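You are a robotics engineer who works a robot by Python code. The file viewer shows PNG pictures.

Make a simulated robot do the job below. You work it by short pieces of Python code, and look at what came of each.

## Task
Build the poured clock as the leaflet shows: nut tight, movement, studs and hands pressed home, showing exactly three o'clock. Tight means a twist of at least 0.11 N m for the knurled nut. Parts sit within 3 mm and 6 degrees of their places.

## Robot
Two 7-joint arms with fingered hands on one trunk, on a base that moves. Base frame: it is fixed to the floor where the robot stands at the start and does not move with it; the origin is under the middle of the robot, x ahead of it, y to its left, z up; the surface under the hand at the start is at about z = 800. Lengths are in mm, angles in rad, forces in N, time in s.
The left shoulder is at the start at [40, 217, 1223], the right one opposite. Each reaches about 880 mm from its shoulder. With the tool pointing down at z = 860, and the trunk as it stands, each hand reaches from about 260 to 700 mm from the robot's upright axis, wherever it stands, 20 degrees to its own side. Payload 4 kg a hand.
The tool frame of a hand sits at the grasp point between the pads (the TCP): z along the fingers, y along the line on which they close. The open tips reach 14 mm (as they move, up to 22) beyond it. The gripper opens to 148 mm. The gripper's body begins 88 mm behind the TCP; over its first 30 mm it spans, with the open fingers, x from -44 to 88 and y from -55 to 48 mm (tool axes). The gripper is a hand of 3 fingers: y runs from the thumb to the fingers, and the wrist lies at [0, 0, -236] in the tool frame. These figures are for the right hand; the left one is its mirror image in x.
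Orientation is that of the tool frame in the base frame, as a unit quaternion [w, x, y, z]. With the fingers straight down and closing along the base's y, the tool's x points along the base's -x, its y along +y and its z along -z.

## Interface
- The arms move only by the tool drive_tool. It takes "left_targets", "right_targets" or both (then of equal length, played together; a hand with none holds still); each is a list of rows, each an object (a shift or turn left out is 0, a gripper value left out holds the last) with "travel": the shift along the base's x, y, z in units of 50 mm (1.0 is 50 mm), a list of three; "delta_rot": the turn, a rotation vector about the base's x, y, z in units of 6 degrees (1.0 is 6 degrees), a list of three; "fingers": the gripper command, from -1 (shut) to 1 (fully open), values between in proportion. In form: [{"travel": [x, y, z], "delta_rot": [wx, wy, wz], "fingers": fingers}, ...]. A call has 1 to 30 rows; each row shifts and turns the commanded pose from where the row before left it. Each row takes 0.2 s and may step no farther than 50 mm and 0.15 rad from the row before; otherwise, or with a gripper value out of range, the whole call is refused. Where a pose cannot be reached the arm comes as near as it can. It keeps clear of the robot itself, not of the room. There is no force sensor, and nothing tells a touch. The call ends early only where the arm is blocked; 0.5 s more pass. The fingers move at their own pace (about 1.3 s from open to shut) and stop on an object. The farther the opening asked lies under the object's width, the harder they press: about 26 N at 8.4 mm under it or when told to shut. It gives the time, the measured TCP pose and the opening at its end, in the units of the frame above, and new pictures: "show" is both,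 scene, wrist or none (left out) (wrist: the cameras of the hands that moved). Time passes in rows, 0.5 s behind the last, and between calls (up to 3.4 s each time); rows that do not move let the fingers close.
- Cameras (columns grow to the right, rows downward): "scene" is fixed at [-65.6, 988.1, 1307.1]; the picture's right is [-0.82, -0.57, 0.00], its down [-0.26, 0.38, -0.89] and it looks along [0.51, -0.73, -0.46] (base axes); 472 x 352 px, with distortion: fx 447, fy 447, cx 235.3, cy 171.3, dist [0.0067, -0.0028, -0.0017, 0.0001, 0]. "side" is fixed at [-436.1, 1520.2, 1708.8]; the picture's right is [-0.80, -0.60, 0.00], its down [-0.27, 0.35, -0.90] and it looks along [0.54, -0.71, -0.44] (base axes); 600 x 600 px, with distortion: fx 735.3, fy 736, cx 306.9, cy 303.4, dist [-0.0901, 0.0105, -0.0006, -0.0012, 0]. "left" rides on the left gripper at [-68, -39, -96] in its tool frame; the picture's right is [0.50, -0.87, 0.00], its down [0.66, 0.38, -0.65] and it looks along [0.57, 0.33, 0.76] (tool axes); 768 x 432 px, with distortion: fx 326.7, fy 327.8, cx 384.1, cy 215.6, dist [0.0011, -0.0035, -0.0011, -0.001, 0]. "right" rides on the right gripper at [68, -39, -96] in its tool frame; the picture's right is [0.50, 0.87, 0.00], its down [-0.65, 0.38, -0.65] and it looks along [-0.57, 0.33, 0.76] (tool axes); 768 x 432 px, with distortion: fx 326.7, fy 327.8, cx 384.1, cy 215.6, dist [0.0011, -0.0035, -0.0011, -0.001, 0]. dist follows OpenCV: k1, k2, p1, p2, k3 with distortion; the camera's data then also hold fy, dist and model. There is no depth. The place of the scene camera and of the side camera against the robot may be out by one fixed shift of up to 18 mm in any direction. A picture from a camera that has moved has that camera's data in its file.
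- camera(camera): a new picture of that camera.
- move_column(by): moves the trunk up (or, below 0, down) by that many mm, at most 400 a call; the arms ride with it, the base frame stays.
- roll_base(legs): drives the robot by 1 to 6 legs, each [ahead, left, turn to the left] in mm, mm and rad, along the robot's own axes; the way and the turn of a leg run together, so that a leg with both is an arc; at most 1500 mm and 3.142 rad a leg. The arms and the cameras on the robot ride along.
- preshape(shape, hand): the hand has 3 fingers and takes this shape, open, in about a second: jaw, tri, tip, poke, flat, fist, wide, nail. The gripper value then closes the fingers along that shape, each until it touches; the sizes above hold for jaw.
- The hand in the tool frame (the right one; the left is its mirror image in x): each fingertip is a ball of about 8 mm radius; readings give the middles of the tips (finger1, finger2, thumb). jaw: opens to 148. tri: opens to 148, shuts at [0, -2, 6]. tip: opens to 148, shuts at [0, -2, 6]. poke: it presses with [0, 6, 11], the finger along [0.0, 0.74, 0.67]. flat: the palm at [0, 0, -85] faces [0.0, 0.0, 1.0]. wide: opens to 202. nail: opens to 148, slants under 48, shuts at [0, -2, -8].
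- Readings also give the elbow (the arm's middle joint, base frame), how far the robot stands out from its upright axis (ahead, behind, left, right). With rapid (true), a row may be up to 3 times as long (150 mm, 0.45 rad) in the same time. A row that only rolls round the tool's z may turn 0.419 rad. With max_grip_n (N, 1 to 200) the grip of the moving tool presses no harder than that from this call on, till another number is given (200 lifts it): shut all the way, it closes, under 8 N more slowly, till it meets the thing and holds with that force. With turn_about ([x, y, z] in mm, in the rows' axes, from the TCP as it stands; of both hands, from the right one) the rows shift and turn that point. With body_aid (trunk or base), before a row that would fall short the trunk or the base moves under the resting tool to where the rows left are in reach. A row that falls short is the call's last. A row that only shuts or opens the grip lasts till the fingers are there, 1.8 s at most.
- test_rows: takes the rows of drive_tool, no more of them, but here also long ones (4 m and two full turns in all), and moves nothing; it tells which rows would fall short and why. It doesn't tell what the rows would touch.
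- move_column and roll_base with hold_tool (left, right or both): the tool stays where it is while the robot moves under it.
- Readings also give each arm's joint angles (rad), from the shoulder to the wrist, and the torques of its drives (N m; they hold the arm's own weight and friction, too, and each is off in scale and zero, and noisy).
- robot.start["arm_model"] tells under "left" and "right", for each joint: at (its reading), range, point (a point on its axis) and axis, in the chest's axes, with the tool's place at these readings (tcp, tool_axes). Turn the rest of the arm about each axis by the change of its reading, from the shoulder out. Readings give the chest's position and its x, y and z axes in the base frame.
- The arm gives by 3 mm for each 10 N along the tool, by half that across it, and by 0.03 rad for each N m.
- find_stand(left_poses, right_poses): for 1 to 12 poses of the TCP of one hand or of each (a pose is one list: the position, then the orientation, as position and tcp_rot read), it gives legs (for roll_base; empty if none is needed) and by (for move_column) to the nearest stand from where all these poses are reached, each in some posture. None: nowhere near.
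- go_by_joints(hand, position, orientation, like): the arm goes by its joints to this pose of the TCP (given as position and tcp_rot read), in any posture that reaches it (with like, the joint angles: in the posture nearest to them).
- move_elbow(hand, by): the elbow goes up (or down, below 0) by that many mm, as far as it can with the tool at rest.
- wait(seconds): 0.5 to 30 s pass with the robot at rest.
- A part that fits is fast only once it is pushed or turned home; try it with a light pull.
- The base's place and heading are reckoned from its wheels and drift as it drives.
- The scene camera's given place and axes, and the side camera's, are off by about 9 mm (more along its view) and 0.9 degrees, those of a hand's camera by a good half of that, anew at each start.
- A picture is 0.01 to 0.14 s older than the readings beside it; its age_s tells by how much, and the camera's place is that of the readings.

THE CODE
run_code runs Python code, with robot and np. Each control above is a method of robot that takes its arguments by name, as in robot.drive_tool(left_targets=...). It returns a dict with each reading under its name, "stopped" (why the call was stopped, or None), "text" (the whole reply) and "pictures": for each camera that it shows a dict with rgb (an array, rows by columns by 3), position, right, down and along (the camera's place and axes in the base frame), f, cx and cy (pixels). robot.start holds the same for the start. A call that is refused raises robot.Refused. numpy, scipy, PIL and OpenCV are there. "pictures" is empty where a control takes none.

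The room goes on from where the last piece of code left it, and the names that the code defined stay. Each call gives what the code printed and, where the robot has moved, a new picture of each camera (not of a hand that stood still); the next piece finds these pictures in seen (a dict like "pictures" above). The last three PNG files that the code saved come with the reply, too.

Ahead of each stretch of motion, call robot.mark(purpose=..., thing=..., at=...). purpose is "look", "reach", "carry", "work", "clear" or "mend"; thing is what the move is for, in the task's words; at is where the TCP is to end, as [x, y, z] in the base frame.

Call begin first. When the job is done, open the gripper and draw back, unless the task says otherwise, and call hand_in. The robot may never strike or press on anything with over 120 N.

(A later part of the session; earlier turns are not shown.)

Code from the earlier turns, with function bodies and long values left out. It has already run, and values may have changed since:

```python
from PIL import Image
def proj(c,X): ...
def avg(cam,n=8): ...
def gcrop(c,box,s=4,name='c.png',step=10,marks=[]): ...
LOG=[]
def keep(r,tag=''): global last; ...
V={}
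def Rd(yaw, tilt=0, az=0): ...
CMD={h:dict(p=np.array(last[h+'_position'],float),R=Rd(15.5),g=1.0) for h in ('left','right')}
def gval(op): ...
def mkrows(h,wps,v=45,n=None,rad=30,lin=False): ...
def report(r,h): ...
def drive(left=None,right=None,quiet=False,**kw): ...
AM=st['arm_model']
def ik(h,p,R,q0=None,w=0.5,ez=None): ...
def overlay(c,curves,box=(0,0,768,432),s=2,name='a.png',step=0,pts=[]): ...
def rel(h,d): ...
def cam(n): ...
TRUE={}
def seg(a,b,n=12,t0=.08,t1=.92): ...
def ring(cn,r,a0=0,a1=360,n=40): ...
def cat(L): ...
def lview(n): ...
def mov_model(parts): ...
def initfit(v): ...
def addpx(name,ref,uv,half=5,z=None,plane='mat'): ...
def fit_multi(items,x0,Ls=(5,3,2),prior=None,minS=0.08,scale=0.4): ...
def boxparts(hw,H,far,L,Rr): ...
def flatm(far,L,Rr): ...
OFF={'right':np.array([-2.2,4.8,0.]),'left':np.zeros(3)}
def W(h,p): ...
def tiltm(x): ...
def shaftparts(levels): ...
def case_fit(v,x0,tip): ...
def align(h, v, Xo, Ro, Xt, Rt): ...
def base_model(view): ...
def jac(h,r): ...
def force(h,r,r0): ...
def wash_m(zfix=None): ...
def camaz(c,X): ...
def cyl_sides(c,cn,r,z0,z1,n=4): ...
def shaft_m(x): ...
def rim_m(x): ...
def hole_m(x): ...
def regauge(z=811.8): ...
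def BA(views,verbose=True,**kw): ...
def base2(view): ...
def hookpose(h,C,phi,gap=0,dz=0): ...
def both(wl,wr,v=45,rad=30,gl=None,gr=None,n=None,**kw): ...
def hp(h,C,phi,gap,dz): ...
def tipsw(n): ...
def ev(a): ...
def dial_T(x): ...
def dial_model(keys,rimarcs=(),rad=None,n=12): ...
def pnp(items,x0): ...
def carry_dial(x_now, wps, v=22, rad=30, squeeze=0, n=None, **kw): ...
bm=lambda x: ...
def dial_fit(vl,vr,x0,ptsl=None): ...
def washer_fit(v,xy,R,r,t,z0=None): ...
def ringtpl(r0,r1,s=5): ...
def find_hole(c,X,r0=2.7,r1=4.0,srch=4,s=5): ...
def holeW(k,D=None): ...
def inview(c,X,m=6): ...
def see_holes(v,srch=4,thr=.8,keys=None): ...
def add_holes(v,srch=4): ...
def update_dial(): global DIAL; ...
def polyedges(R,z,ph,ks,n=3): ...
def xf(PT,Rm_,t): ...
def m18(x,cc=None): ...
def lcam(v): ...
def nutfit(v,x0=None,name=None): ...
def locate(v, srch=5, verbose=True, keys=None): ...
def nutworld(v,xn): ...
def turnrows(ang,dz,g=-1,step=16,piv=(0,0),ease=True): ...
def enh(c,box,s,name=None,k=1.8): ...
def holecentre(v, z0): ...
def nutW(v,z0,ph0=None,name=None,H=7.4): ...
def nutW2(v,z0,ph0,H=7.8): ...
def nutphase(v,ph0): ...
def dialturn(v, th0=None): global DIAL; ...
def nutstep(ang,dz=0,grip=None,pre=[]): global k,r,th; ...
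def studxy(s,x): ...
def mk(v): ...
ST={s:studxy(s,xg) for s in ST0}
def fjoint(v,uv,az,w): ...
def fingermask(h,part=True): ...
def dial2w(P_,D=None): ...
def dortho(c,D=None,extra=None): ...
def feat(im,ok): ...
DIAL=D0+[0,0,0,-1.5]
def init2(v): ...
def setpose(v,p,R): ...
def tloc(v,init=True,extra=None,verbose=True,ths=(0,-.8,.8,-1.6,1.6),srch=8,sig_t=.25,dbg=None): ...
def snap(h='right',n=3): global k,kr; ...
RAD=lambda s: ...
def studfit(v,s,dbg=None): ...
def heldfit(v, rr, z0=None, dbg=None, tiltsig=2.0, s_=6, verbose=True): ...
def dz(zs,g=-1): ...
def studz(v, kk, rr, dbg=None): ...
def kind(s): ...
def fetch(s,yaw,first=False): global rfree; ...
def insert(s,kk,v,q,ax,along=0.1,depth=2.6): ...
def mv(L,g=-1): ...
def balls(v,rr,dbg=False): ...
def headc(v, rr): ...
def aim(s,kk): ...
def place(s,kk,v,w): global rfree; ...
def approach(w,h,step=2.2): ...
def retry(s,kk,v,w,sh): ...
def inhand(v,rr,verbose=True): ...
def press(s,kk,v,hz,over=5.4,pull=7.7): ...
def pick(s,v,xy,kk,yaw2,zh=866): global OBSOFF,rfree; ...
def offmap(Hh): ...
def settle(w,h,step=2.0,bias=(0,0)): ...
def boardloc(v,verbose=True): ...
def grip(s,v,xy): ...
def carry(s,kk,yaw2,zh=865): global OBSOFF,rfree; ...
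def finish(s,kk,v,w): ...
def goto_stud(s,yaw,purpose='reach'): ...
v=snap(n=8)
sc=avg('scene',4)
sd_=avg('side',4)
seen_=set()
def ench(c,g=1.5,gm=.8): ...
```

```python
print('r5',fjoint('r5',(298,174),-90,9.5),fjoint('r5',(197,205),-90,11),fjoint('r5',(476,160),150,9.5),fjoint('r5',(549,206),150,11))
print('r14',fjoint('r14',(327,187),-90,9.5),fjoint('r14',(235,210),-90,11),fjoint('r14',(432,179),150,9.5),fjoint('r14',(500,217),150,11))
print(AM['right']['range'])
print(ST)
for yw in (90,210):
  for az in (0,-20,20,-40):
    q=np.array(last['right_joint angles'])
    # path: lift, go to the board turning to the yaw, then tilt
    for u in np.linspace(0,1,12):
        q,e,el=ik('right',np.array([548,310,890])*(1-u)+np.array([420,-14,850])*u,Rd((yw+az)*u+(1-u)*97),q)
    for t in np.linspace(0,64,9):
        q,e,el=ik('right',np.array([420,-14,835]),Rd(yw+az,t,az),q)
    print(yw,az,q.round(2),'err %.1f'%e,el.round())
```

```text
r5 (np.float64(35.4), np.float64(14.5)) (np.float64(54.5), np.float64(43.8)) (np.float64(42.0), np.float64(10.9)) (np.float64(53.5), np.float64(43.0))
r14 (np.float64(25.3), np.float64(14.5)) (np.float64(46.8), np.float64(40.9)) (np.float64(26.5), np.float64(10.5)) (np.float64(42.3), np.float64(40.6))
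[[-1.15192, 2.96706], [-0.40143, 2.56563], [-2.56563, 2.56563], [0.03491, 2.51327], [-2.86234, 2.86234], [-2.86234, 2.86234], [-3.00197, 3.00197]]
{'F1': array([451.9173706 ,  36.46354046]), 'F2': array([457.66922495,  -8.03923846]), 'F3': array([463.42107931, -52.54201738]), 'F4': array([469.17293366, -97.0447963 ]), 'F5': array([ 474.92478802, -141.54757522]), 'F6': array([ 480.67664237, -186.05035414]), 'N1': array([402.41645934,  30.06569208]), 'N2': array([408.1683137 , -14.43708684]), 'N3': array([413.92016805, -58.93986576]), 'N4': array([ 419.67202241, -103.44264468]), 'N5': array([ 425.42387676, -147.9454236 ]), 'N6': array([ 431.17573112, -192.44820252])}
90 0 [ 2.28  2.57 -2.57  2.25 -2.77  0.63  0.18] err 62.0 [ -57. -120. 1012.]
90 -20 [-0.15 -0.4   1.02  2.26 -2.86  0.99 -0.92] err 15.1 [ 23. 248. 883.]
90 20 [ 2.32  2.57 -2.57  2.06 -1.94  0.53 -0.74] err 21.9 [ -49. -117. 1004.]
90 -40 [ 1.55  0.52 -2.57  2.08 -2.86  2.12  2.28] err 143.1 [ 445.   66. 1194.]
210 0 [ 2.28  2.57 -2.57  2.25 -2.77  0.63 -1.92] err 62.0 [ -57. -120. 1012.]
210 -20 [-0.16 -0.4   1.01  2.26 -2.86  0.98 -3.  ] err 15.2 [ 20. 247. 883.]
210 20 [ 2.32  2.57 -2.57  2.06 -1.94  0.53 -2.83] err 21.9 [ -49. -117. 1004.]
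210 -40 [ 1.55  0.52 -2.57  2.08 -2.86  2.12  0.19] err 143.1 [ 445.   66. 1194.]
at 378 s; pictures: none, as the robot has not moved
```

```python
def trial(yw,az,P=(457,-8),tilt=62,pre=19,verbose=False):
    wps=[(rel('right',[0,0,60]),None,0),(W('right',[548,310,900]),Rd(pre),0)]
    # turn in steps so that the way round is fixed
    for u in (.25,.5,.75,1): wps.append((W('right',np.array([548,310,900])*(1-u)+np.array([*P,880])*u),Rd(pre+(yw-pre)*u),0))
    wps.append((W('right',[*P,836]),Rd(yw,tilt,az),0))
    rows,poses=mkrows('right',wps,48,None,5,True)
    if len(rows)>30: rows,poses=mkrows('right',wps,48,30,5,True)
    r=robot.test_rows(right_targets=rows)
    q=np.array(last['right_joint angles']);mm=9
    rg=np.array(AM['right']['range'])
    for p,R,g in poses: q,e,el=ik('right',p,R,q);mm=min(mm,(q-rg[:,0]).min(),(rg[:,1]-q).min())
    print(yw,az,P,'|',r['text'][:150].replace('\n',' '),'|',q.round(2),'err %.1f'%e,el.round(),'margin %.2f'%mm)
for az in (-30,-45,-60,-75,-90,-110):
    for base in (210,90):
        trial(base+az,az,(463,-52))
```

```text
180 -30 (463, -52) | right hand would fall short: row 27, 28, 29, 30 (row 27: joint 5 at its end (1 is at the shoulder); short by 3.0 mm and 0.07 rad; another posture of t | [ 2.5   2.57 -2.55  2.05 -2.86  0.83 -1.77] err 126.7 [  -6. -106.  971.] margin 0.00
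60 -30 (463, -52) | right hand would fall short: row 23, 24, 25, 26 (row 23: joint 5 at its end (1 is at the shoulder); short by 6.0 mm and 0.14 rad; another posture of t | [-1.15  2.57 -0.03  2.16 -2.86  1.33  2.52] err 139.8 [ 422.   24. 1324.] margin 0.00
165 -45 (463, -52) | right hand would fall short: row 27, 28, 29, 30 (row 27: joint 5 at its end (1 is at the shoulder); short by 4.0 mm and 0.105 rad; another posture of  | [ 1.58  0.75 -2.57  1.9  -2.86  1.86  0.04] err 125.4 [ 420.  -13. 1205.] margin 0.00
45 -45 (463, -52) | right hand would fall short: row 23, 24, 25, 26 (row 23: joint 5 at its end (1 is at the shoulder); short by 6.0 mm and 0.14 rad; another posture of t | [ 1.58  0.75 -2.57  1.9  -2.86  1.86  2.13] err 125.4 [ 420.  -13. 1205.] margin 0.00
150 -60 (463, -52) | right hand would fall short: row 28, 29, 30 (row 28: joint 3, 5 at its end (1 is at the shoulder); short by 7.0 mm and 0.175 rad; another posture of t | [ 1.52  0.71 -2.57  1.86 -2.86  2.    0.17] err 73.5 [ 424.    0. 1188.] margin 0.00
30 -60 (463, -52) | right hand would fall short: row 23, 24, 25, 26 (row 23: joint 3, 5 at its end (1 is at the shoulder); short by 3.0 mm and 0.07 rad; another posture o | [ 1.52  0.71 -2.57  1.86 -2.86  2.    2.27] err 73.5 [ 424.    0. 1188.] margin 0.00
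135 -75 (463, -52) | right hand would fall short: row 30 (row 30: joint 3, 5 at its end (1 is at the shoulder); short by 7.0 mm and 0.175 rad; another posture of the arm r | [ 1.5   0.72 -2.57  1.85 -2.86  2.09  0.27] err 18.2 [ 422.   -3. 1181.] margin 0.00
15 -75 (463, -52) | right hand would fall short: row 25, 26 (row 25: joint 3, 5 at its end (1 is at the shoulder); short by 3.0 mm and 0.052 rad; another posture of the a | [ 1.5   0.72 -2.57  1.85 -2.86  2.09  2.36] err 18.2 [ 422.   -3. 1181.] margin 0.00
120 -90 (463, -52) | every row is in reach right fingertips at the last pose, as now bent (base frame): [[463.0, -45.0, 844.0], [459.0, -42.0, 838.0], [468.0, -42.0, 838.0 | [ 1.42  0.77 -2.37  1.73 -2.86  2.25  0.14] err 0.0 [ 411.  -20. 1163.] margin 0.00
0 -90 (463, -52) | every row is in reach right fingertips at the last pose, as now bent (base frame): [[460.0, -43.0, 840.0], [468.0, -43.0, 840.0], [463.0, -46.0, 846.0 | [ 1.41  0.77 -2.37  1.73 -2.86  2.25  2.24] err 0.0 [ 411.  -20. 1163.] margin 0.00
100 -110 (463, -52) | every row is in reach right fingertips at the last pose, as now bent (base frame): [[465.0, -46.0, 845.0], [462.0, -41.0, 839.0], [470.0, -45.0, 839.0 | [ 1.29  0.79 -2.09  1.43 -2.86  2.46 -0.06] err 0.0 [ 403.  -22. 1135.] margin 0.01
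-20 -110 (463, -52) | every row is in reach right fingertips at the last pose, as now bent (base frame): [[463.0, -42.0, 840.0], [471.0, -45.0, 840.0], [465.0, -46.0, 846.0 | [ 1.28  0.79 -2.09  1.43 -2.86  2.47  2.03] err 0.0 [ 403.  -23. 1134.] margin 0.00
at 378 s; pictures: scene, side
```

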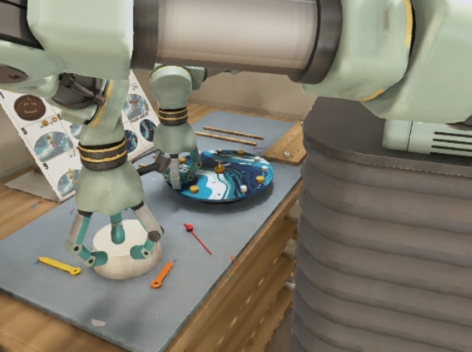

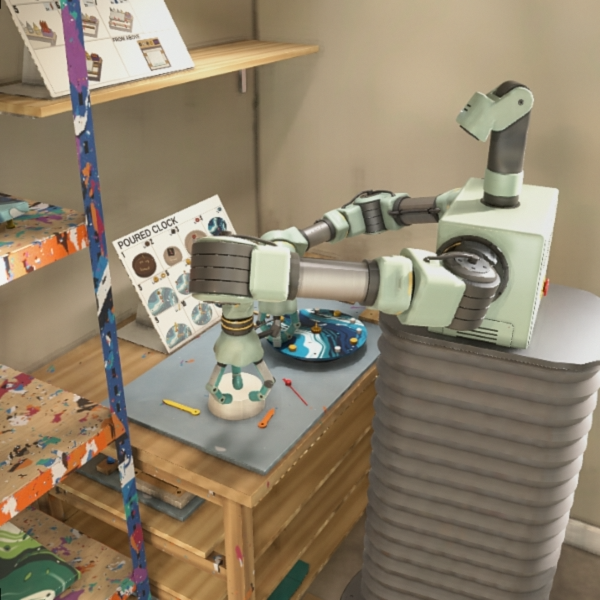

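```python
def trial(yw,az,P,z,tilt=62,pre=19,zc=885):
    wps=[(rel('right',[0,0,50]),None,0),(W('right',[548,310,870]),Rd((pre+97)/2),0),(W('right',[548,310,862]),Rd(pre),0)]
    for u in (.25,.5,.75,1): wps.append((W('right',np.array([548,310,zc])*(1-u)+np.array([*P,zc])*u),Rd(pre+(yw-pre)*u),0))
    wps.append((W('right',[*P,z]),Rd(yw,tilt,az),0))
    rows,poses=mkrows('right',wps,48,30,5,True)
    r=robot.test_rows(right_targets=rows)
    q=np.array(last['right_joint angles']);mm=9
    rg=np.array(AM['right']['range'])
    rows,poses=mkrows('right',wps,20,None,5,True)
    for p,R,g in poses: q,e,el=ik('right',p,R,q);mm=min(mm,(q-rg[:,0]).min(),(rg[:,1]-q).min())
    print(yw,az,P,'|',r['text'][:130].replace('\n',' '),'|',q.round(2),'err %.1f'%e,el.round(),'margin %.2f'%mm,'wall %.0f'%(el[1]+313-.133*(el[0]-400)))
for az in (-10,5,20):
    trial(210+az,az,(565,304),862);trial(90+az,az,(565,304),862,pre=259)
for az in (45,70,90):
    trial(90+az,az,(452,36),838,pre=259)
```

```text
200 -10 (565, 304) | right hand would fall short: row 29, 30 (row 29: joint 3, 5 at its end (1 is at the shoulder); short by 3.0 mm and 0.122 rad; anot | [ 1.68  0.04 -2.57  1.83 -2.86  1.74  0.06] err 60.5 [ 440.  240. 1244.] margin 0.00 wall 547
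80 -10 (565, 304) | right hand would fall short: row 29, 30 (row 29: joint 3, 5 at its end (1 is at the shoulder); short by 3.0 mm and 0.07 rad; anoth | [ 1.68  0.04 -2.57  1.83 -2.86  1.74  2.15] err 60.6 [ 440.  240. 1244.] margin 0.00 wall 547
215 5 (565, 304) | right hand would fall short: row 29, 30 (row 29: joint 3, 5 at its end (1 is at the shoulder); short by 6.0 mm and 0.244 rad; anot | [ 1.76  0.11 -2.57  1.89 -2.86  1.5  -0.04] err 100.7 [ 444.  212. 1271.] margin 0.00 wall 519
95 5 (565, 304) | right hand would fall short: row 29, 30 (row 29: joint 3, 5 at its end (1 is at the shoulder); short by 5.0 mm and 0.209 rad; anot | [ 1.76  0.11 -2.57  1.89 -2.86  1.5   2.06] err 100.8 [ 444.  212. 1271.] margin 0.00 wall 519
230 20 (565, 304) | right hand would fall short: row 28, 29, 30 (row 28: joint 5 at its end (1 is at the shoulder); short by 1.0 mm and 0.07 rad; anot | [-0.03 -0.17  0.28  1.95 -2.86  0.95 -3.  ] err 59.9 [ 92. 197. 865.] margin 0.00 wall 551
110 20 (565, 304) | right hand would fall short: row 29, 30 (row 29: joint 5 at its end (1 is at the shoulder); short by 5.0 mm and 0.244 rad; another | [ 0.03 -0.4   0.49  1.95 -2.86  1.04 -1.25] err 56.3 [ 90. 277. 887.] margin 0.00 wall 631
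135 45 (452, 36) | every row is in reach right fingertips at the last pose, as now bent (base frame): [[447.0, 27.0, 842.0], [442.0, 33.0, 842.0], [4 | [ 1.09  1.55 -2.2   1.87 -1.75 -0.63  0.03] err 0.0 [ 205. -206. 1194.] margin 0.36 wall 133
160 70 (452, 36) | every row is in reach right fingertips at the last pose, as now bent (base frame): [[451.0, 26.0, 841.0], [443.0, 28.0, 841.0], [4 | [ 1.03  1.47 -2.03  1.54  0.05  0.9  -2.75] err 0.0 [ 229. -195. 1181.] margin 0.25 wall 140
180 90 (452, 36) | every row is in reach right fingertips at the last pose, as now bent (base frame): [[455.0, 26.0, 842.0], [447.0, 26.0, 842.0], [4 | [ 0.97  1.34 -1.85  1.26 -0.46  1.33 -2.71] err 0.0 [ 264. -173. 1156.] margin 0.29 wall 158
at 378 s; pictures: scene, side
```

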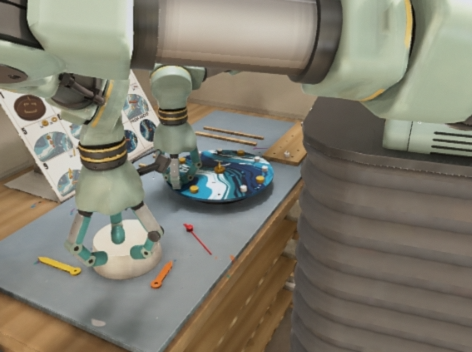

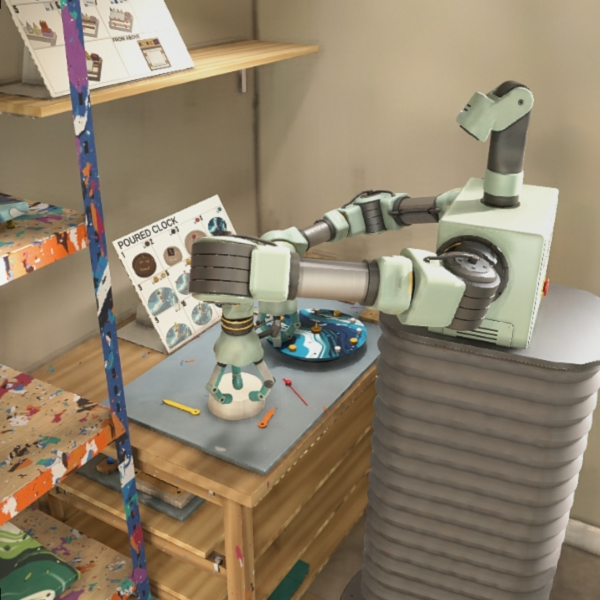

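```python
def studedges(c,o,a,rr=6.5):
    # o: middle of the head's underside; a: unit vector towards the pin's tip
    o=np.array(o,float);a=np.array(a,float);d=np.array(c['position'])-o;pa=d@a;e=d-pa*a;e/=np.linalg.norm(e);n=np.cross(a,e);Q=np.c_[e,n,a]
    L=[]
    if pa>0: L+=[ring((0,0,0),rr,-135,135,27),ring((0,0,-9.5),rr-.15,-75,75,14)]
    else: L+=[ring((0,0,0),rr,-80,80,16),ring((0,0,-9.5),rr-.15,100,260,16)]
    for sg in (1,-1):
        L.append(seg((0,sg*rr,0),(0,sg*rr,-9),6))
        if pa>-15: L.append(seg((0,sg*2.5,.5),(0,sg*2.5,4),3))
    return xf(cat(L),Q,o)
def lyfit(v,p,az,zs,dbg='a.png'):
    c=cam(v)
    def m(x):
        a=np.array([np.cos(np.radians(x[2])),np.sin(np.radians(x[2])),0]);return studedges(c,np.array([x[0],x[1],zs+6.5])+5*a,a)
    best=None
    for d in ((0,0),(2,0),(-2,0),(0,2),(0,-2),(0,4),(0,-4)):
        x,i=fit_multi([(c,m)],[p[0]+d[0],p[1]+d[1],az],Ls=(5,3,1.5),prior=[6,6,15],minS=.04)
        if best is None or i['inl']*i['n']>best[1]['inl']*best[1]['n']: best=(x,i)
    x,i=best;u=proj(c,np.array([x[0],x[1],zs+6.5]))[0].astype(int)
    print(v,'lying head centre',x.round(2),'inl %.2f n %d med %.2f'%(i['inl'],i['n'],i['med']))
    overlay(c,[i['cur'][0][0]],(u[0]-60,u[1]-45,u[0]+60,u[1]+45),7,dbg);return x
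robot.mark(purpose='mend',thing='white stud lying on the dial',at=[548.0,310.0,862.0])
wps=[(rel('right',[0,0,36]),None,-1),(W('right',[535,325,903]),Rd(150),-.6),(W('right',[543,316,906]),Rd(205),0),(W('right',[548,310,906]),Rd(259),.6)]
rows,_=mkrows('right',wps,47,None,15);print(len(rows));t_=robot.test_rows(right_targets=rows);print(t_['text'][:60])
assert t_['text'].startswith('every')
r=drive(right=rows)
r=keep(robot.preshape(shape='jaw',hand='right'));CMD['right']['g']=1;report(r,'right')
v=snap();tloc(v);xA=lyfit(v,(558,308.5),-11,DIAL[2])
Image.fromarray(V[v]['rgb']).resize((1536,864),Image.LANCZOS).save('b.png')
```

```text
23
every row is in reach
right fingertips at the last pose, as 
right t 383.3 stop None pos [549.5 307.9 907.4] err [1.3 4.1 1.4] roterr deg [ 0.15 -0.18 -0.2 ] yaw -101.2 open 119.2 
   tips [[58.5, 34.0, 6.0], [-58.2, 34.3, 6.9], [0.3, -66.7, 5.8]] q [1.614, 0.564, -1.925, 1.609, -1.972, 1.475, -2.068] elbow [448.0, 67.5, 1230.3] 
   tau [18.45, -1.56, 6.79, -1.11, 0.14, 0.02, 0.21] chest [-4.7, 340.1, 1227.2]
right t 384.2 stop None pos [549.5 308.  907.5] err [1.3 4.2 1.5] roterr deg [ 0.15 -0.18 -0.28] yaw -101.3 open 145.4 
   tips [[72.0, 40.9, 5.0], [-71.8, 40.9, 6.0], [0.7, -82.4, 6.1]] q [1.614, 0.564, -1.925, 1.609, -1.972, 1.475, -2.066] elbow [448.0, 67.5, 1230.3] 
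   tau [17.99, -1.32, 6.79, -0.79, 0.08, -0.04, 0.25] chest [-4.7, 340.1, 1227.2]
r142 blocks 116 ncc 0.97 rms 0.31 tcp [545.47 311.37 906.29] corr [-3.02  2.88 -0.56 -0.    0.09  0.97] sd [0.08 0.11 0.2 ] yaw -100.36 tilt [-0.02  0.1 ]
Traceback (most recent call last):
  File "code176", line 28, in <module>
    v=snap();tloc(v);xA=lyfit(v,(558,308.5),-11,DIAL[2])
                        ~~~~~^^^^^^^^^^^^^^^^^^^^^^^^^^^
  File "code176", line 17, in lyfit
    x,i=fit_multi([(c,m)],[p[0]+d[0],p[1]+d[1],az],Ls=(5,3,1.5),prior=[6,6,15],minS=.04)
        ~~~~~~~~~^^^^^^^^^^^^^^^^^^^^^^^^^^^^^^^^^^^^^^^^^^^^^^^^^^^^^^^^^^^^^^^^^^^^^^^
  File "code32", line 16, in fit_multi
    s=least_squares(f,x,loss='cauchy');x=s.x
  File "code32", line 14, in f
    e=np.concatenate([((fproj(pos,Rc,c,model(x)[0])-tgt)*nr).sum(1)[ok]/scale for c,model,pos,Rc,tgt,nr,ok in D])
                        ~~~~~~~~~~~~~~~~~~~~~~~~~~~^~~~
ValueError: operands could not be broadcast together with shapes (59,2) (44,2)
at 384 s; pictures: scene, right, side
```

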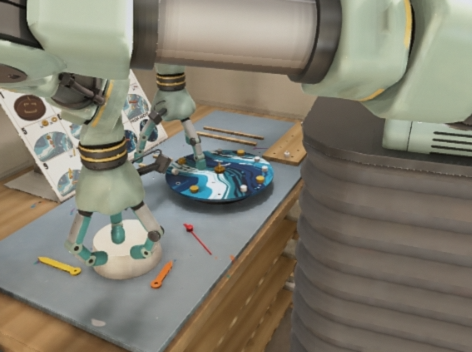

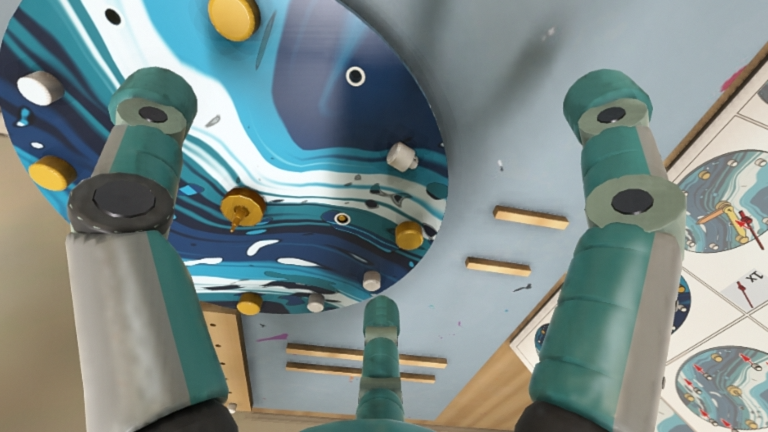

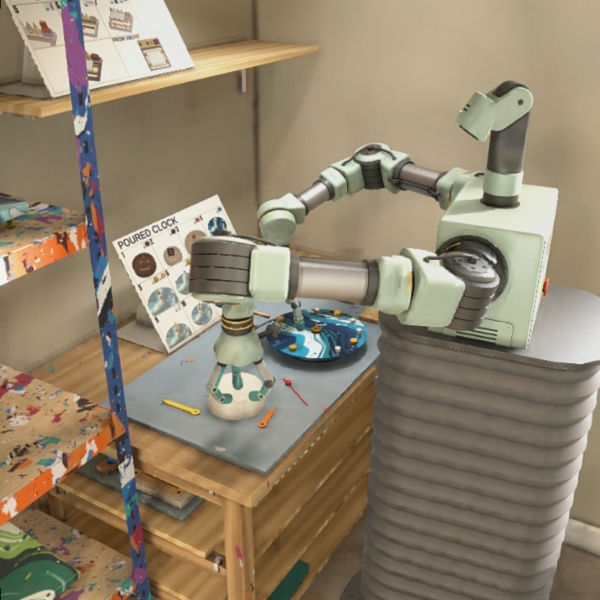

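```python
def studedges(c,o,a,rr=6.5,pa=None):
    o=np.array(o,float);a=np.array(a,float);d=np.array(c['position'])-o;p_=d@a;e=d-p_*a;e/=np.linalg.norm(e);n=np.cross(a,e);Q=np.c_[e,n,a]
    pa=p_ if pa is None else pa;L=[]
    if pa>0: L+=[ring((0,0,0),rr,-135,135,27),ring((0,0,-9.5),rr-.15,-75,75,14)]
    else: L+=[ring((0,0,0),rr,-80,80,16),ring((0,0,-9.5),rr-.15,100,260,16)]
    for sg in (1,-1):
        L.append(seg((0,sg*rr,0),(0,sg*rr,-9),6))
        if pa>-60: L.append(seg((0,sg*2.5,.5 if pa>-15 else 2.5),(0,sg*2.5,4),3))
    return xf(cat(L),Q,o)
def azv(a): return np.array([np.cos(np.radians(a)),np.sin(np.radians(a)),0])
def lyfit(v,p,az,zs,dbg='a.png'):
    c=cam(v);pa=(c['position']-np.array([p[0],p[1],zs+6.5]))@azv(az)-5
    def m(x):
        a=azv(x[2]);return studedges(c,np.array([x[0],x[1],zs+6.5])+5*a,a,pa=pa)
    best=None
    for d in ((0,0),(2,0),(-2,0),(0,2),(0,-2),(0,4),(0,-4)):
        x,i=fit_multi([(c,m)],[p[0]+d[0],p[1]+d[1],az],Ls=(5,3,1.5),prior=[6,6,15],minS=.04)
        if best is None or i['inl']*i['n']>best[1]['inl']*best[1]['n']: best=(x,i)
    x,i=best;u=proj(c,np.array([x[0],x[1],zs+6.5]))[0].astype(int)
    print(v,'lying head centre',x.round(2),'inl %.2f n %d med %.2f'%(i['inl'],i['n'],i['med']))
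    overlay(c,[i['cur'][0][0]],(u[0]-60,u[1]-45,u[0]+60,u[1]+45),7,dbg);return x
xA=lyfit(v,(558,308.5),-11,DIAL[2]);lyfit('r141',(558,308.5),-11,DIAL[2],'b.png')
```

```text
r142 lying head centre [557.3  308.94 -16.61] inl 0.90 n 50 med 0.35
r141 lying head centre [558.05 308.35 -14.88] inl 0.78 n 59 med 0.37
at 384 s; pictures: a.png, b.png
```

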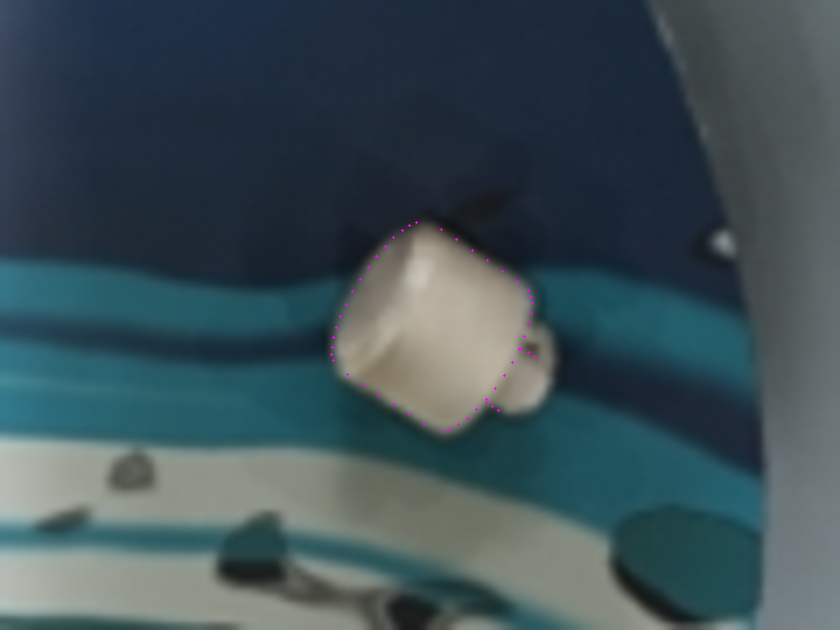

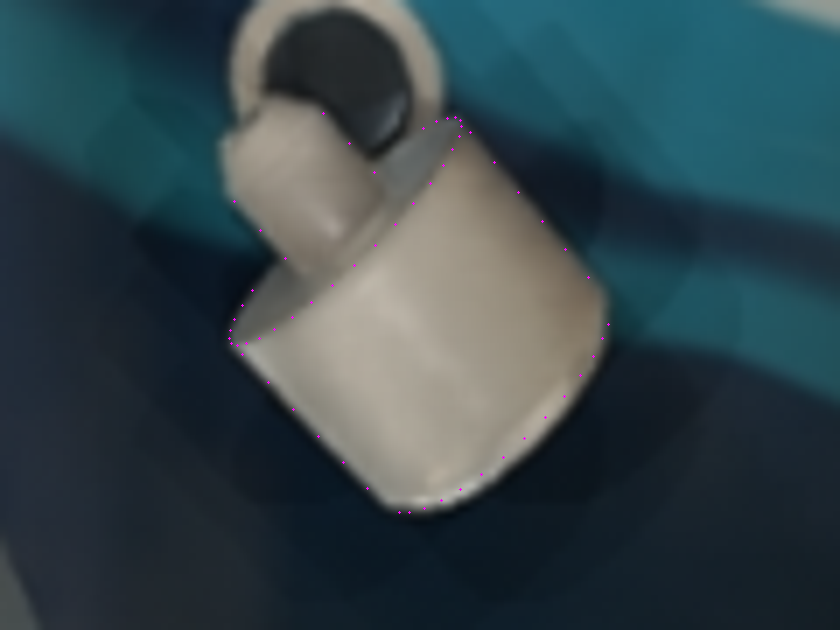

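```python
OFF['right']=TRUE[v][0]-CMD['right']['p'];print(OFF['right'])
aA=azv(-15);PA=np.array([557.7,308.6,0])-9.4*aA
robot.mark(purpose='mend',thing='white stud lying on the dial',at=[float(PA[0]),float(PA[1]),862.2])
g0=gval(32)
rows,_=mkrows('right',[(W('right',[PA[0],PA[1],868]),Rd(254.3),g0)],8,9)
for q_ in rows: q_['fingers']=g0
print([round(q_['travel'][2]*50,1) for q_ in rows])
r=drive(right=rows);rfree=r
v=snap(n=4);tloc(v);xA=lyfit(v,(557.7,308.6),-15,DIAL[2])
Image.fromarray(V[v]['rgb']).resize((1536,864),Image.LANCZOS).save('b.png')
```

```text
[-2.72732873  7.56882953  0.29300621]
[-2.1, -4.1, -5.2, -5.2, -5.2, -5.2, -5.2, -4.1, -2.1]
right t 386.5 stop None pos [550.4 310.7 867.7] err [-0.9  7.2 -0. ] roterr deg [-0.04 -0.32 -0.08] yaw -105.8 open 33.7 
   tips [[17.2, 10.4, 4.8], [-16.8, 9.9, 4.5], [0.0, -24.8, 5.3]] q [1.536, 0.546, -1.929, 1.56, -2.012, 1.419, -1.976] elbow [449.2, 73.2, 1201.5] 
   tau [17.93, -0.52, 6.54, -0.32, 0.03, -0.12, 0.28] chest [-4.7, 340.1, 1227.2]
r143 blocks 109 ncc 0.97 rms 0.32 tcp [548.16 311.98 867.23] corr [-2.49  1.39 -0.14  0.03  0.04  0.94] sd [0.06 0.11 0.16] yaw -104.78 tilt [ 0.27 -0.  ]
r143 lying head centre [557.22 308.79 -15.85] inl 0.80 n 49 med 0.43
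at 387 s; pictures: scene, right, side, a.png, b.png
```

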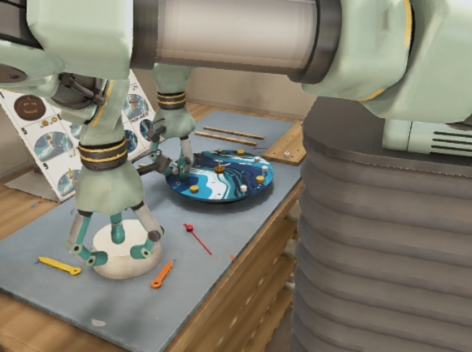

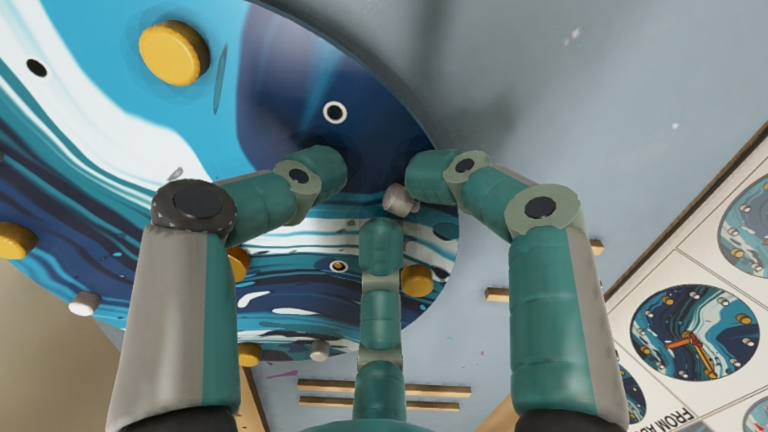

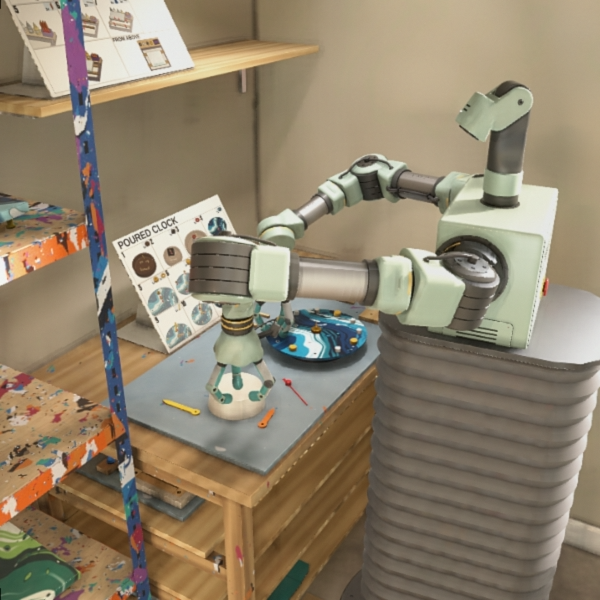

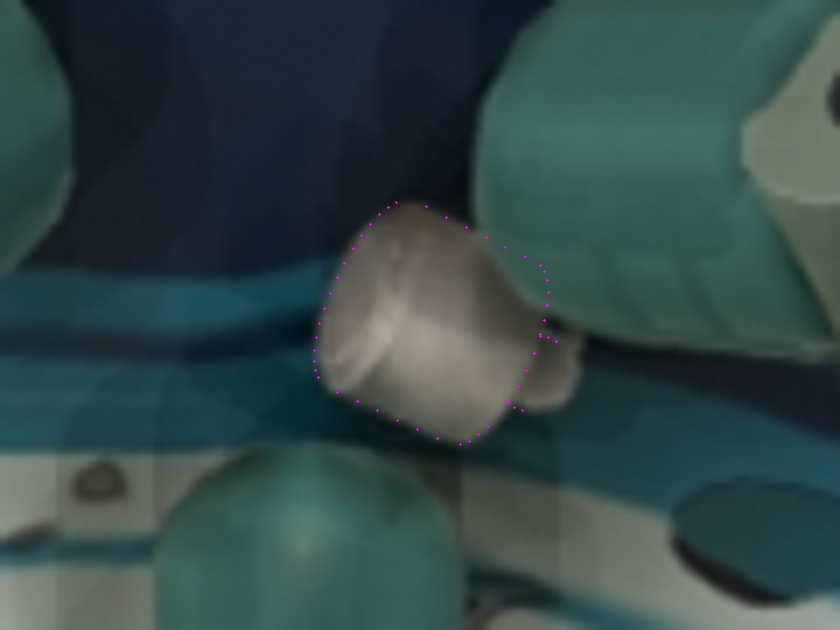

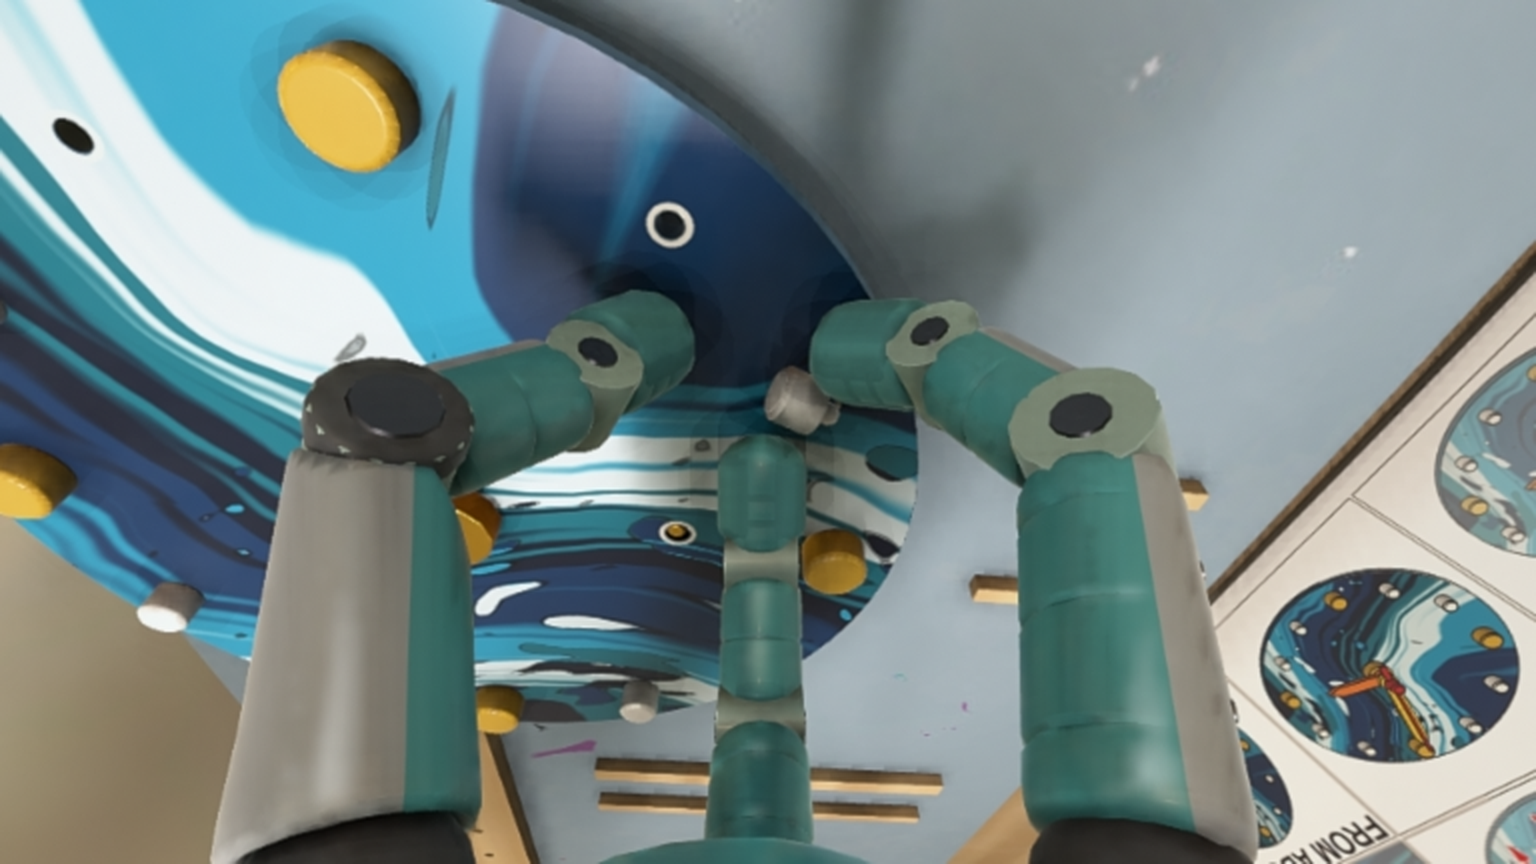

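```python
r_=robot.camera(camera='right');print([k_ for k_ in r_.keys()]);print(r_['text'][:1500])
# earlier closings in the nail shape: commanded vs read
for i,(t,r) in enumerate(LOG[-60:]):
    tp=np.array(r['right_fingertips']);print(t,r['t'],r['right_shape'],r['right_opening'],np.hypot(tp[:,0],tp[:,1]).round(1),tp[:,2])
```

```text
['stopped', 'text', 'taken', 'pictures']
taken
drive 274.7 nail 25.0 [21.  21.3 20.4] [-8.1 -8.2 -8.7]
drive 277.5 nail 24.8 [21.  21.3 20.4] [-8.1 -8.2 -8.7]
drive 278.9 nail 24.8 [21.  21.3 20.4] [-8.1 -8.2 -8.7]
drive 280.3 nail 10.3 [12.2 12.6 13.5] [-8.1 -9.2 -8.9]
drive 282.6 nail 9.8 [12.2 12.3 13.5] [-8.1 -8.  -8.9]
drive 283.8 nail 9.7 [12.2 12.3 13.5] [-8.1 -8.  -8.9]
drive 285.1 nail 9.8 [12.2 12.3 13.5] [-8.1 -8.  -8.9]
drive 286.3 nail 11.4 [10.5 11.8 12.1] [-8.9 -9.9 -9.5]
drive 287.3 nail 10.5 [10.7 13.1 11.5] [-7.6 -9.1 -8.8]
drive 288.4 nail 24.6 [20.4 20.4 19.5] [-7.5 -8.4 -8.2]
drive 290.3 nail 24.7 [20.4 20.4 19.5] [-7.5 -8.4 -8.2]
drive 291.4 nail 24.7 [20.4 20.4 19.5] [-7.5 -8.4 -8.2]
drive 293.3 nail 10.8 [11.2 13.1 12.3] [-9.1 -9.5 -9.9]
drive 296.0 nail 10.6 [11.2 13.1 12.3] [-9.1 -9.5 -9.9]
drive 297.7 nail 10.6 [11.2 13.1 12.3] [-9.1 -9.5 -9.9]
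drive 298.8 nail 10.6 [11.2 13.1 12.3] [-9.1 -9.5 -9.9]
drive 300.0 nail 10.6 [11.2 13.1 12.3] [-9.1 -9.5 -9.9]
drive 300.8 nail 10.7 [11.2 13.1 12.5] [-9.1 -9.5 -9.1]
drive 301.9 nail 11.8 [11.9 12.3 12. ] [ -9.5  -9.9 -10.7]
drive 302.9 nail 10.6 [11.1 12.  12.5] [-8.9 -9.  -8.8]
drive 304.3 nail 25.1 [21.  20.6 21.3] [-7.5 -8.2 -8. ]
drive 306.9 nail 25.2 [21.  20.6 21.3] [-7.5 -8.2 -8. ]
drive 308.3 nail 25.2 [21.  20.6 21.3] [-7.5 -8.2 -8. ]
drive 309.7 nail 10.0 [12.7 12.4 12.6] [-8.9 -9.4 -9.8]
drive 313.3 nail 10.0 [12.7 10.7 12.6] [-9.4 -9.1 -9.8]
drive 315.0 nail 10.0 [12.7 12.6 12.6] [-8.7 -9.7 -9.8]
drive 316.0 nail 10.0 [12.4 12.6 12.6] [-8.8 -9.7 -9.8]
drive 317.5 nail 10.1 [11.2 12.6 12.6] [-9.1 -9.7 -9.8]
drive 318.7 nail 10.3 [10.8 12.6 12.6] [-10.2  -9.7  -9.8]
drive 319.7 nail 9.8 [11.7 12.5 12.6] [-9.3 -9.1 -9.8]
drive 320.3 nail 9.7 [11.7 13.  12.6] [-9.3 -9.1 -9.8]
drive 321.7 nail 24.7 [20.4 20.6 20.5] [-8.2 -8.2 -8.2]
drive 325.0 nail 25.5 [20.4 21.2 20.5] [-8.2 -8.3 -8.2]
drive 326.2 nail 25.5 [20.4 20.2 20.5] [-8.2 -8.5 -8.2]
drive 327.7 nail 11.2 [12.7 12.5 13.1] [-9.2 -9.1 -9. ]
drive 332.1 nail 0.0 [7.1 7.9 8.5] [-7.7 -6.9 -7. ]
drive 333.3 nail 0.0 [7.1 7.9 8.5] [-7.7 -6.9 -7. ]
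drive 334.2 nail 0.0 [7.1 7.9 8.5] [-7.7 -6.9 -7. ]
drive 335.3 nail 0.0 [7.1 7.9 8.5] [-7.7 -6.9 -7. ]
drive 336.8 nail 0.0 [3.8 5.6 5.9] [-8.8 -9.  -9.3]
drive 338.4 nail 0.0 [3.8 4.8 5.1] [-8.8 -9.  -7.7]
drive 342.3 nail 24.4 [20.8 20.9 19.6] [-7.8 -8.1 -7.8]
drive 343.5 nail 24.4 [20.8 20.9 19.6] [-7.8 -8.1 -7.8]
drive 345.1 nail 9.6 [11.9 13.2 13.4] [-8.3 -7.7 -7.9]
drive 346.2 nail 9.5 [12.8 13.2 12.3] [-9.  -7.7 -8.8]
drive 349.8 nail 0.0 [6.7 6.8 6.3] [-7.6 -7.  -7.5]
drive 353.8 nail 24.7 [20.9 19.2 21.5] [-8.8 -7.3 -7.4]
drive 355.1 nail 24.7 [20.9 19.2 21.5] [-8.8 -7.3 -7.4]
drive 357.1 nail 9.9 [11.4 12.5 12.6] [-8.7 -9.  -8.5]
drive 358.6 nail 9.9 [11.4 12.5 12.6] [-8.7 -9.  -8.5]
drive 363.1 nail 9.9 [11.5 12.5 12.6] [-9.3 -9.  -8.5]
drive 364.7 nail 9.9 [11.5 12.5 12.6] [-9.3 -9.  -8.5]
drive 366.0 nail 8.3 [11.5 12.5 12.6] [-7.8 -9.  -8.5]
drive 367.5 nail 6.8 [ 7.8 10.2  9.5] [-10.3 -11.   -9.7]
drive 369.6 nail 4.2 [8.  8.7 9.5] [-8.4 -8.9 -9.7]
drive 370.7 nail 3.9 [8.3 8.7 8.6] [-9.4 -8.9 -9.5]
drive 378.1 nail 0.0 [4.4 6.  5.1] [ -9.4 -10.3  -9.7]
drive 383.3 nail 119.2 [67.7 67.6 66.7] [6.  6.9 5.8]
 384.2 jaw 145.4 [82.8 82.6 82.4] [5.  6.  6.1]
drive 386.5 jaw 33.7 [20.1 19.5 24.8] [4.8 4.5 5.3]
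at 387 s; pictures: none, as the robot has not moved
```

```python
v=snap(n=4);c=lcam(v)
def sph(c,P,r,n=50):
    d=P-c['position'];d=d/np.linalg.norm(d);a=np.cross(c['down'],d);a/=np.linalg.norm(a);b=np.cross(d,a);t=np.linspace(0,2*np.pi,n)[:,None];return proj(c,P+r*(a*np.cos(t)+b*np.sin(t)))
A_=np.vstack([sph(c,azv(a)*24+[0,0,-6],8) for a in (-90,150,30)]);B_=np.vstack([sph(c,azv(a)*20+[0,0,-4.7],8) for a in (150,30)])
overlay(ench(c),[A_,B_],(280,120,500,300),6,'a.png')
print(np.abs(V[v]['f32']-V['r143']['f32'])[140:280,280:500].mean())
```

```text
0.7420725108225108
at 387 s; pictures: a.png
```

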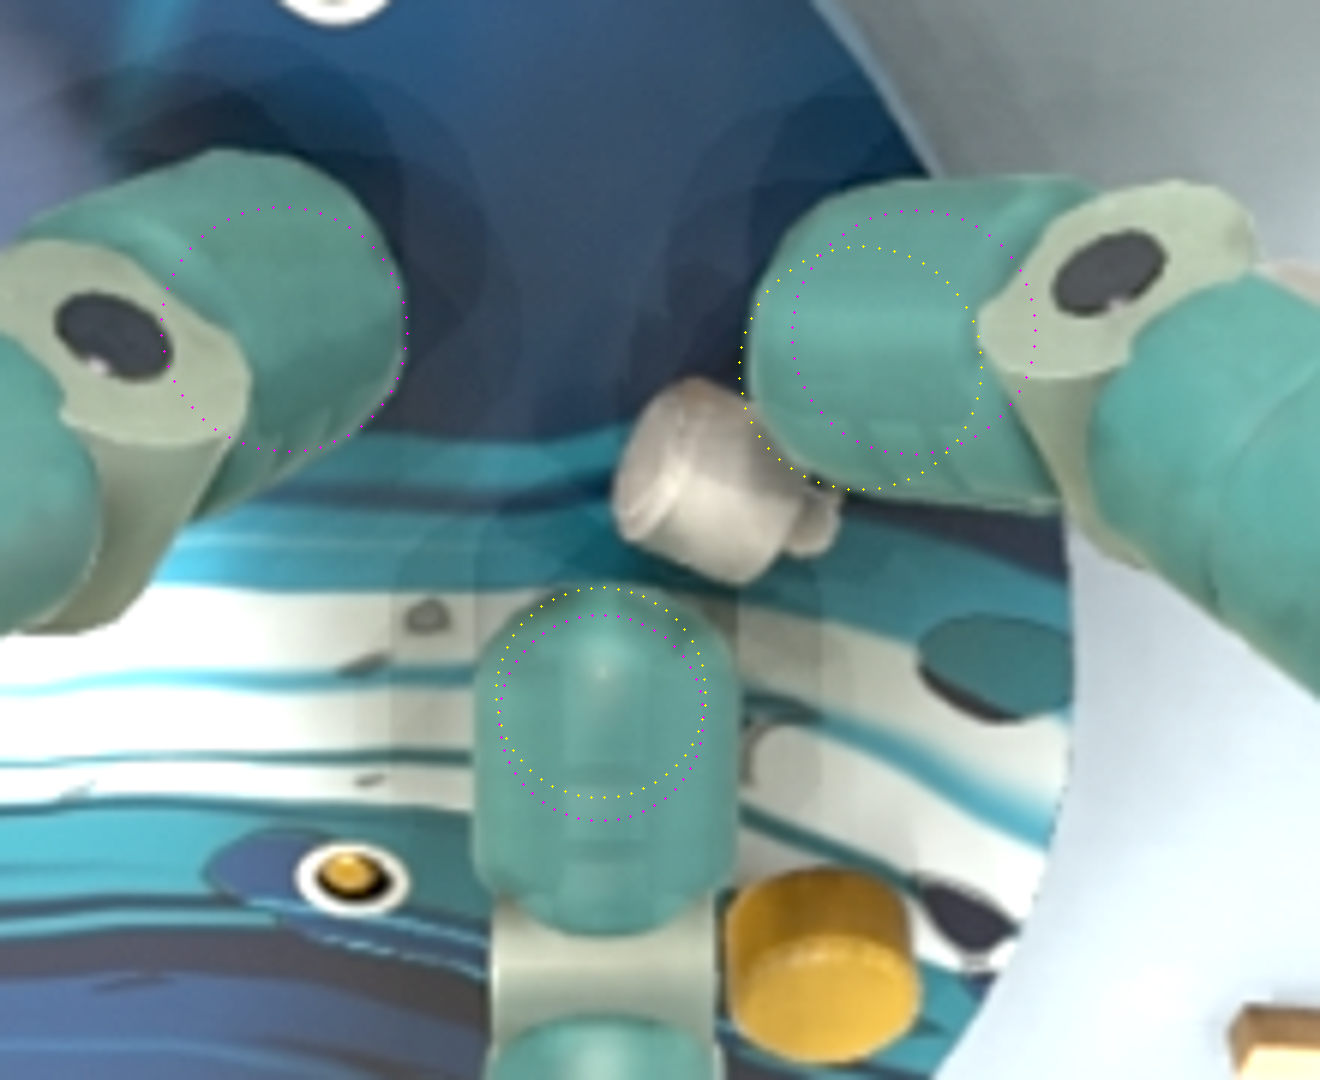

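```python
g0=gval(37)
r=drive(right=mv([(.05,-.3,-1.2),(.05,-.3,-2.2),(0,0,-1.6)],g0),max_grip_n=4)
print('F',force('right',r,rfree))
v=snap(n=4);tloc(v);xA=lyfit(v,(557.3,308.8),-15.5,DIAL[2])
def inpinch(v,x,z):
    p,R=TRUE[v];return (R.T@(np.array([x[0],x[1],z])-p)).round(2),(R.T@azv(x[2])).round(3)
print(inpinch(v,xA,DIAL[2]+6.5))
```

```text
right t 387.8 stop None pos [551.  308.6 863. ] err [-0.4  5.7  0.3] roterr deg [-0.04 -0.32 -0.08] yaw -105.8 open 36.0 
   tips [[23.5, 13.2, 5.5], [-22.5, 13.2, 6.3], [-0.1, -26.6, 5.8]] q [1.529, 0.545, -1.929, 1.552, -2.012, 1.414, -1.979] elbow [448.8, 76.7, 1203.5] 
   tau [17.37, -1.45, 6.34, -0.37, 0.02, -0.08, 0.29] chest [-4.8, 340.1, 1227.2]
F [-0.1  0.2 -1. ]
r145 blocks 110 ncc 0.97 rms 0.32 tcp [549.19 311.39 863.63] corr [-2.14  2.41  0.06  0.05  0.05  0.84] sd [0.06 0.12 0.16] yaw -104.89 tilt [0.27 0.01]
r145 lying head centre [557.66 310.27 -16.55] inl 0.78 n 50 med 0.38
(array([1.07, 8.44, 8.94]), array([-0.029,  1.   ,  0.004]))
at 390 s; pictures: scene, right, side, a.png
```

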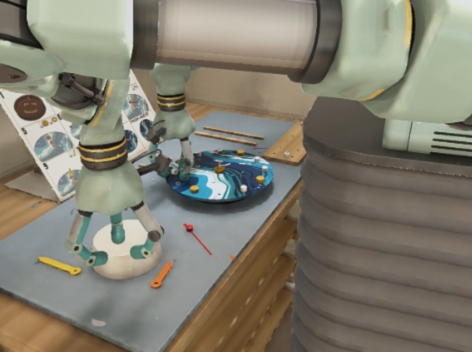

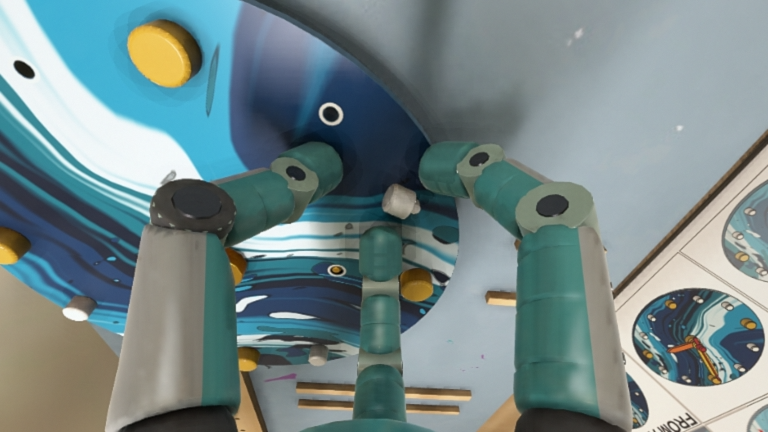

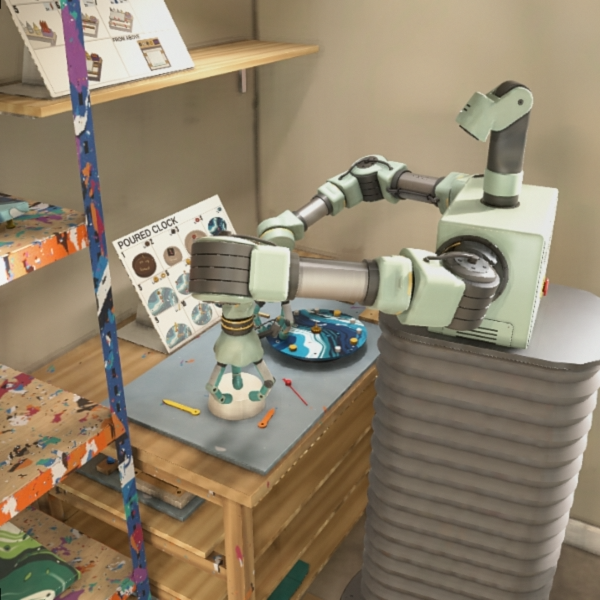

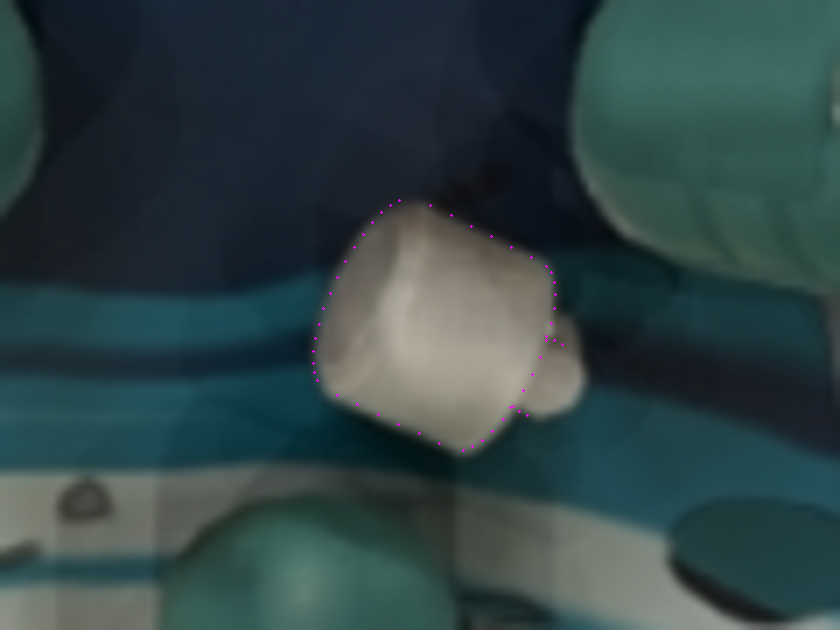

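```python
def tipfit(v,r0,dbg='a.png'):
    c=lcam(v);cur=[];out=[]
    for az,angs in ((-90,np.linspace(-95,50,26)),(150,np.linspace(125,265,26)),(30,np.linspace(-175,-5,26))):
        def m(x):
            Pc=azv(az)*x[0]+[0,0,x[1]];d=Pc-c['position'];d/=np.linalg.norm(d);a=np.cross(c['down'],d);a/=np.linalg.norm(a);b=np.cross(d,a);t=np.radians(angs)[:,None]
            return Pc+x[2]*(a*np.cos(t)+b*np.sin(t)),-a*np.sin(t)+b*np.cos(t)
        x,i=fit_multi([(c,m)],[r0+1.5,-5.5,9.6],Ls=(6,4,2),prior=[3,2,1],minS=.03);cur.append(i['cur'][0][0]);out.append(x);print(az,x.round(2),'bottom %.2f'%(x[1]-x[2]),'sd',i['sd'].round(2),'inl %.2f'%i['inl'])
    overlay(ench(c,1.8),[np.vstack(cur)],(280,120,500,300),6,dbg);return out
tipfit(v,26.6);print(V[v]['tips']);tipfit('r5',25.4,'b.png');print(V['r5']['tips'])
```

```text
-90 [28.94 -6.62 10.56] bottom -17.17 sd [0.14 0.22 0.11] inl 1.00
150 [29.86 -5.78 10.81] bottom -16.59 sd [0.22 0.35 0.17] inl 0.92
30 [26.18 -6.16 10.45] bottom -16.61 sd [2.15 2.11 0.28] inl 0.42
[[ 23.5  13.2   5.5]
 [-22.5  13.2   6.3]
 [ -0.1 -26.6   5.8]]
-90 [27.65 -6.96 10.5 ] bottom -17.46 sd [0.18 0.31 0.13] inl 0.81
150 [27.4  -5.8   9.24] bottom -15.03 sd [0.27 0.39 0.23] inl 0.69
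30 [27.69 -6.15 10.02] bottom -16.17 sd [1.99 1.85 0.35] inl 0.65
[[ 21.8  12.9   6.3]
 [-22.2  13.2   5.5]
 [ -0.6 -25.2   6.4]]
at 390 s; pictures: a.png, b.png
```

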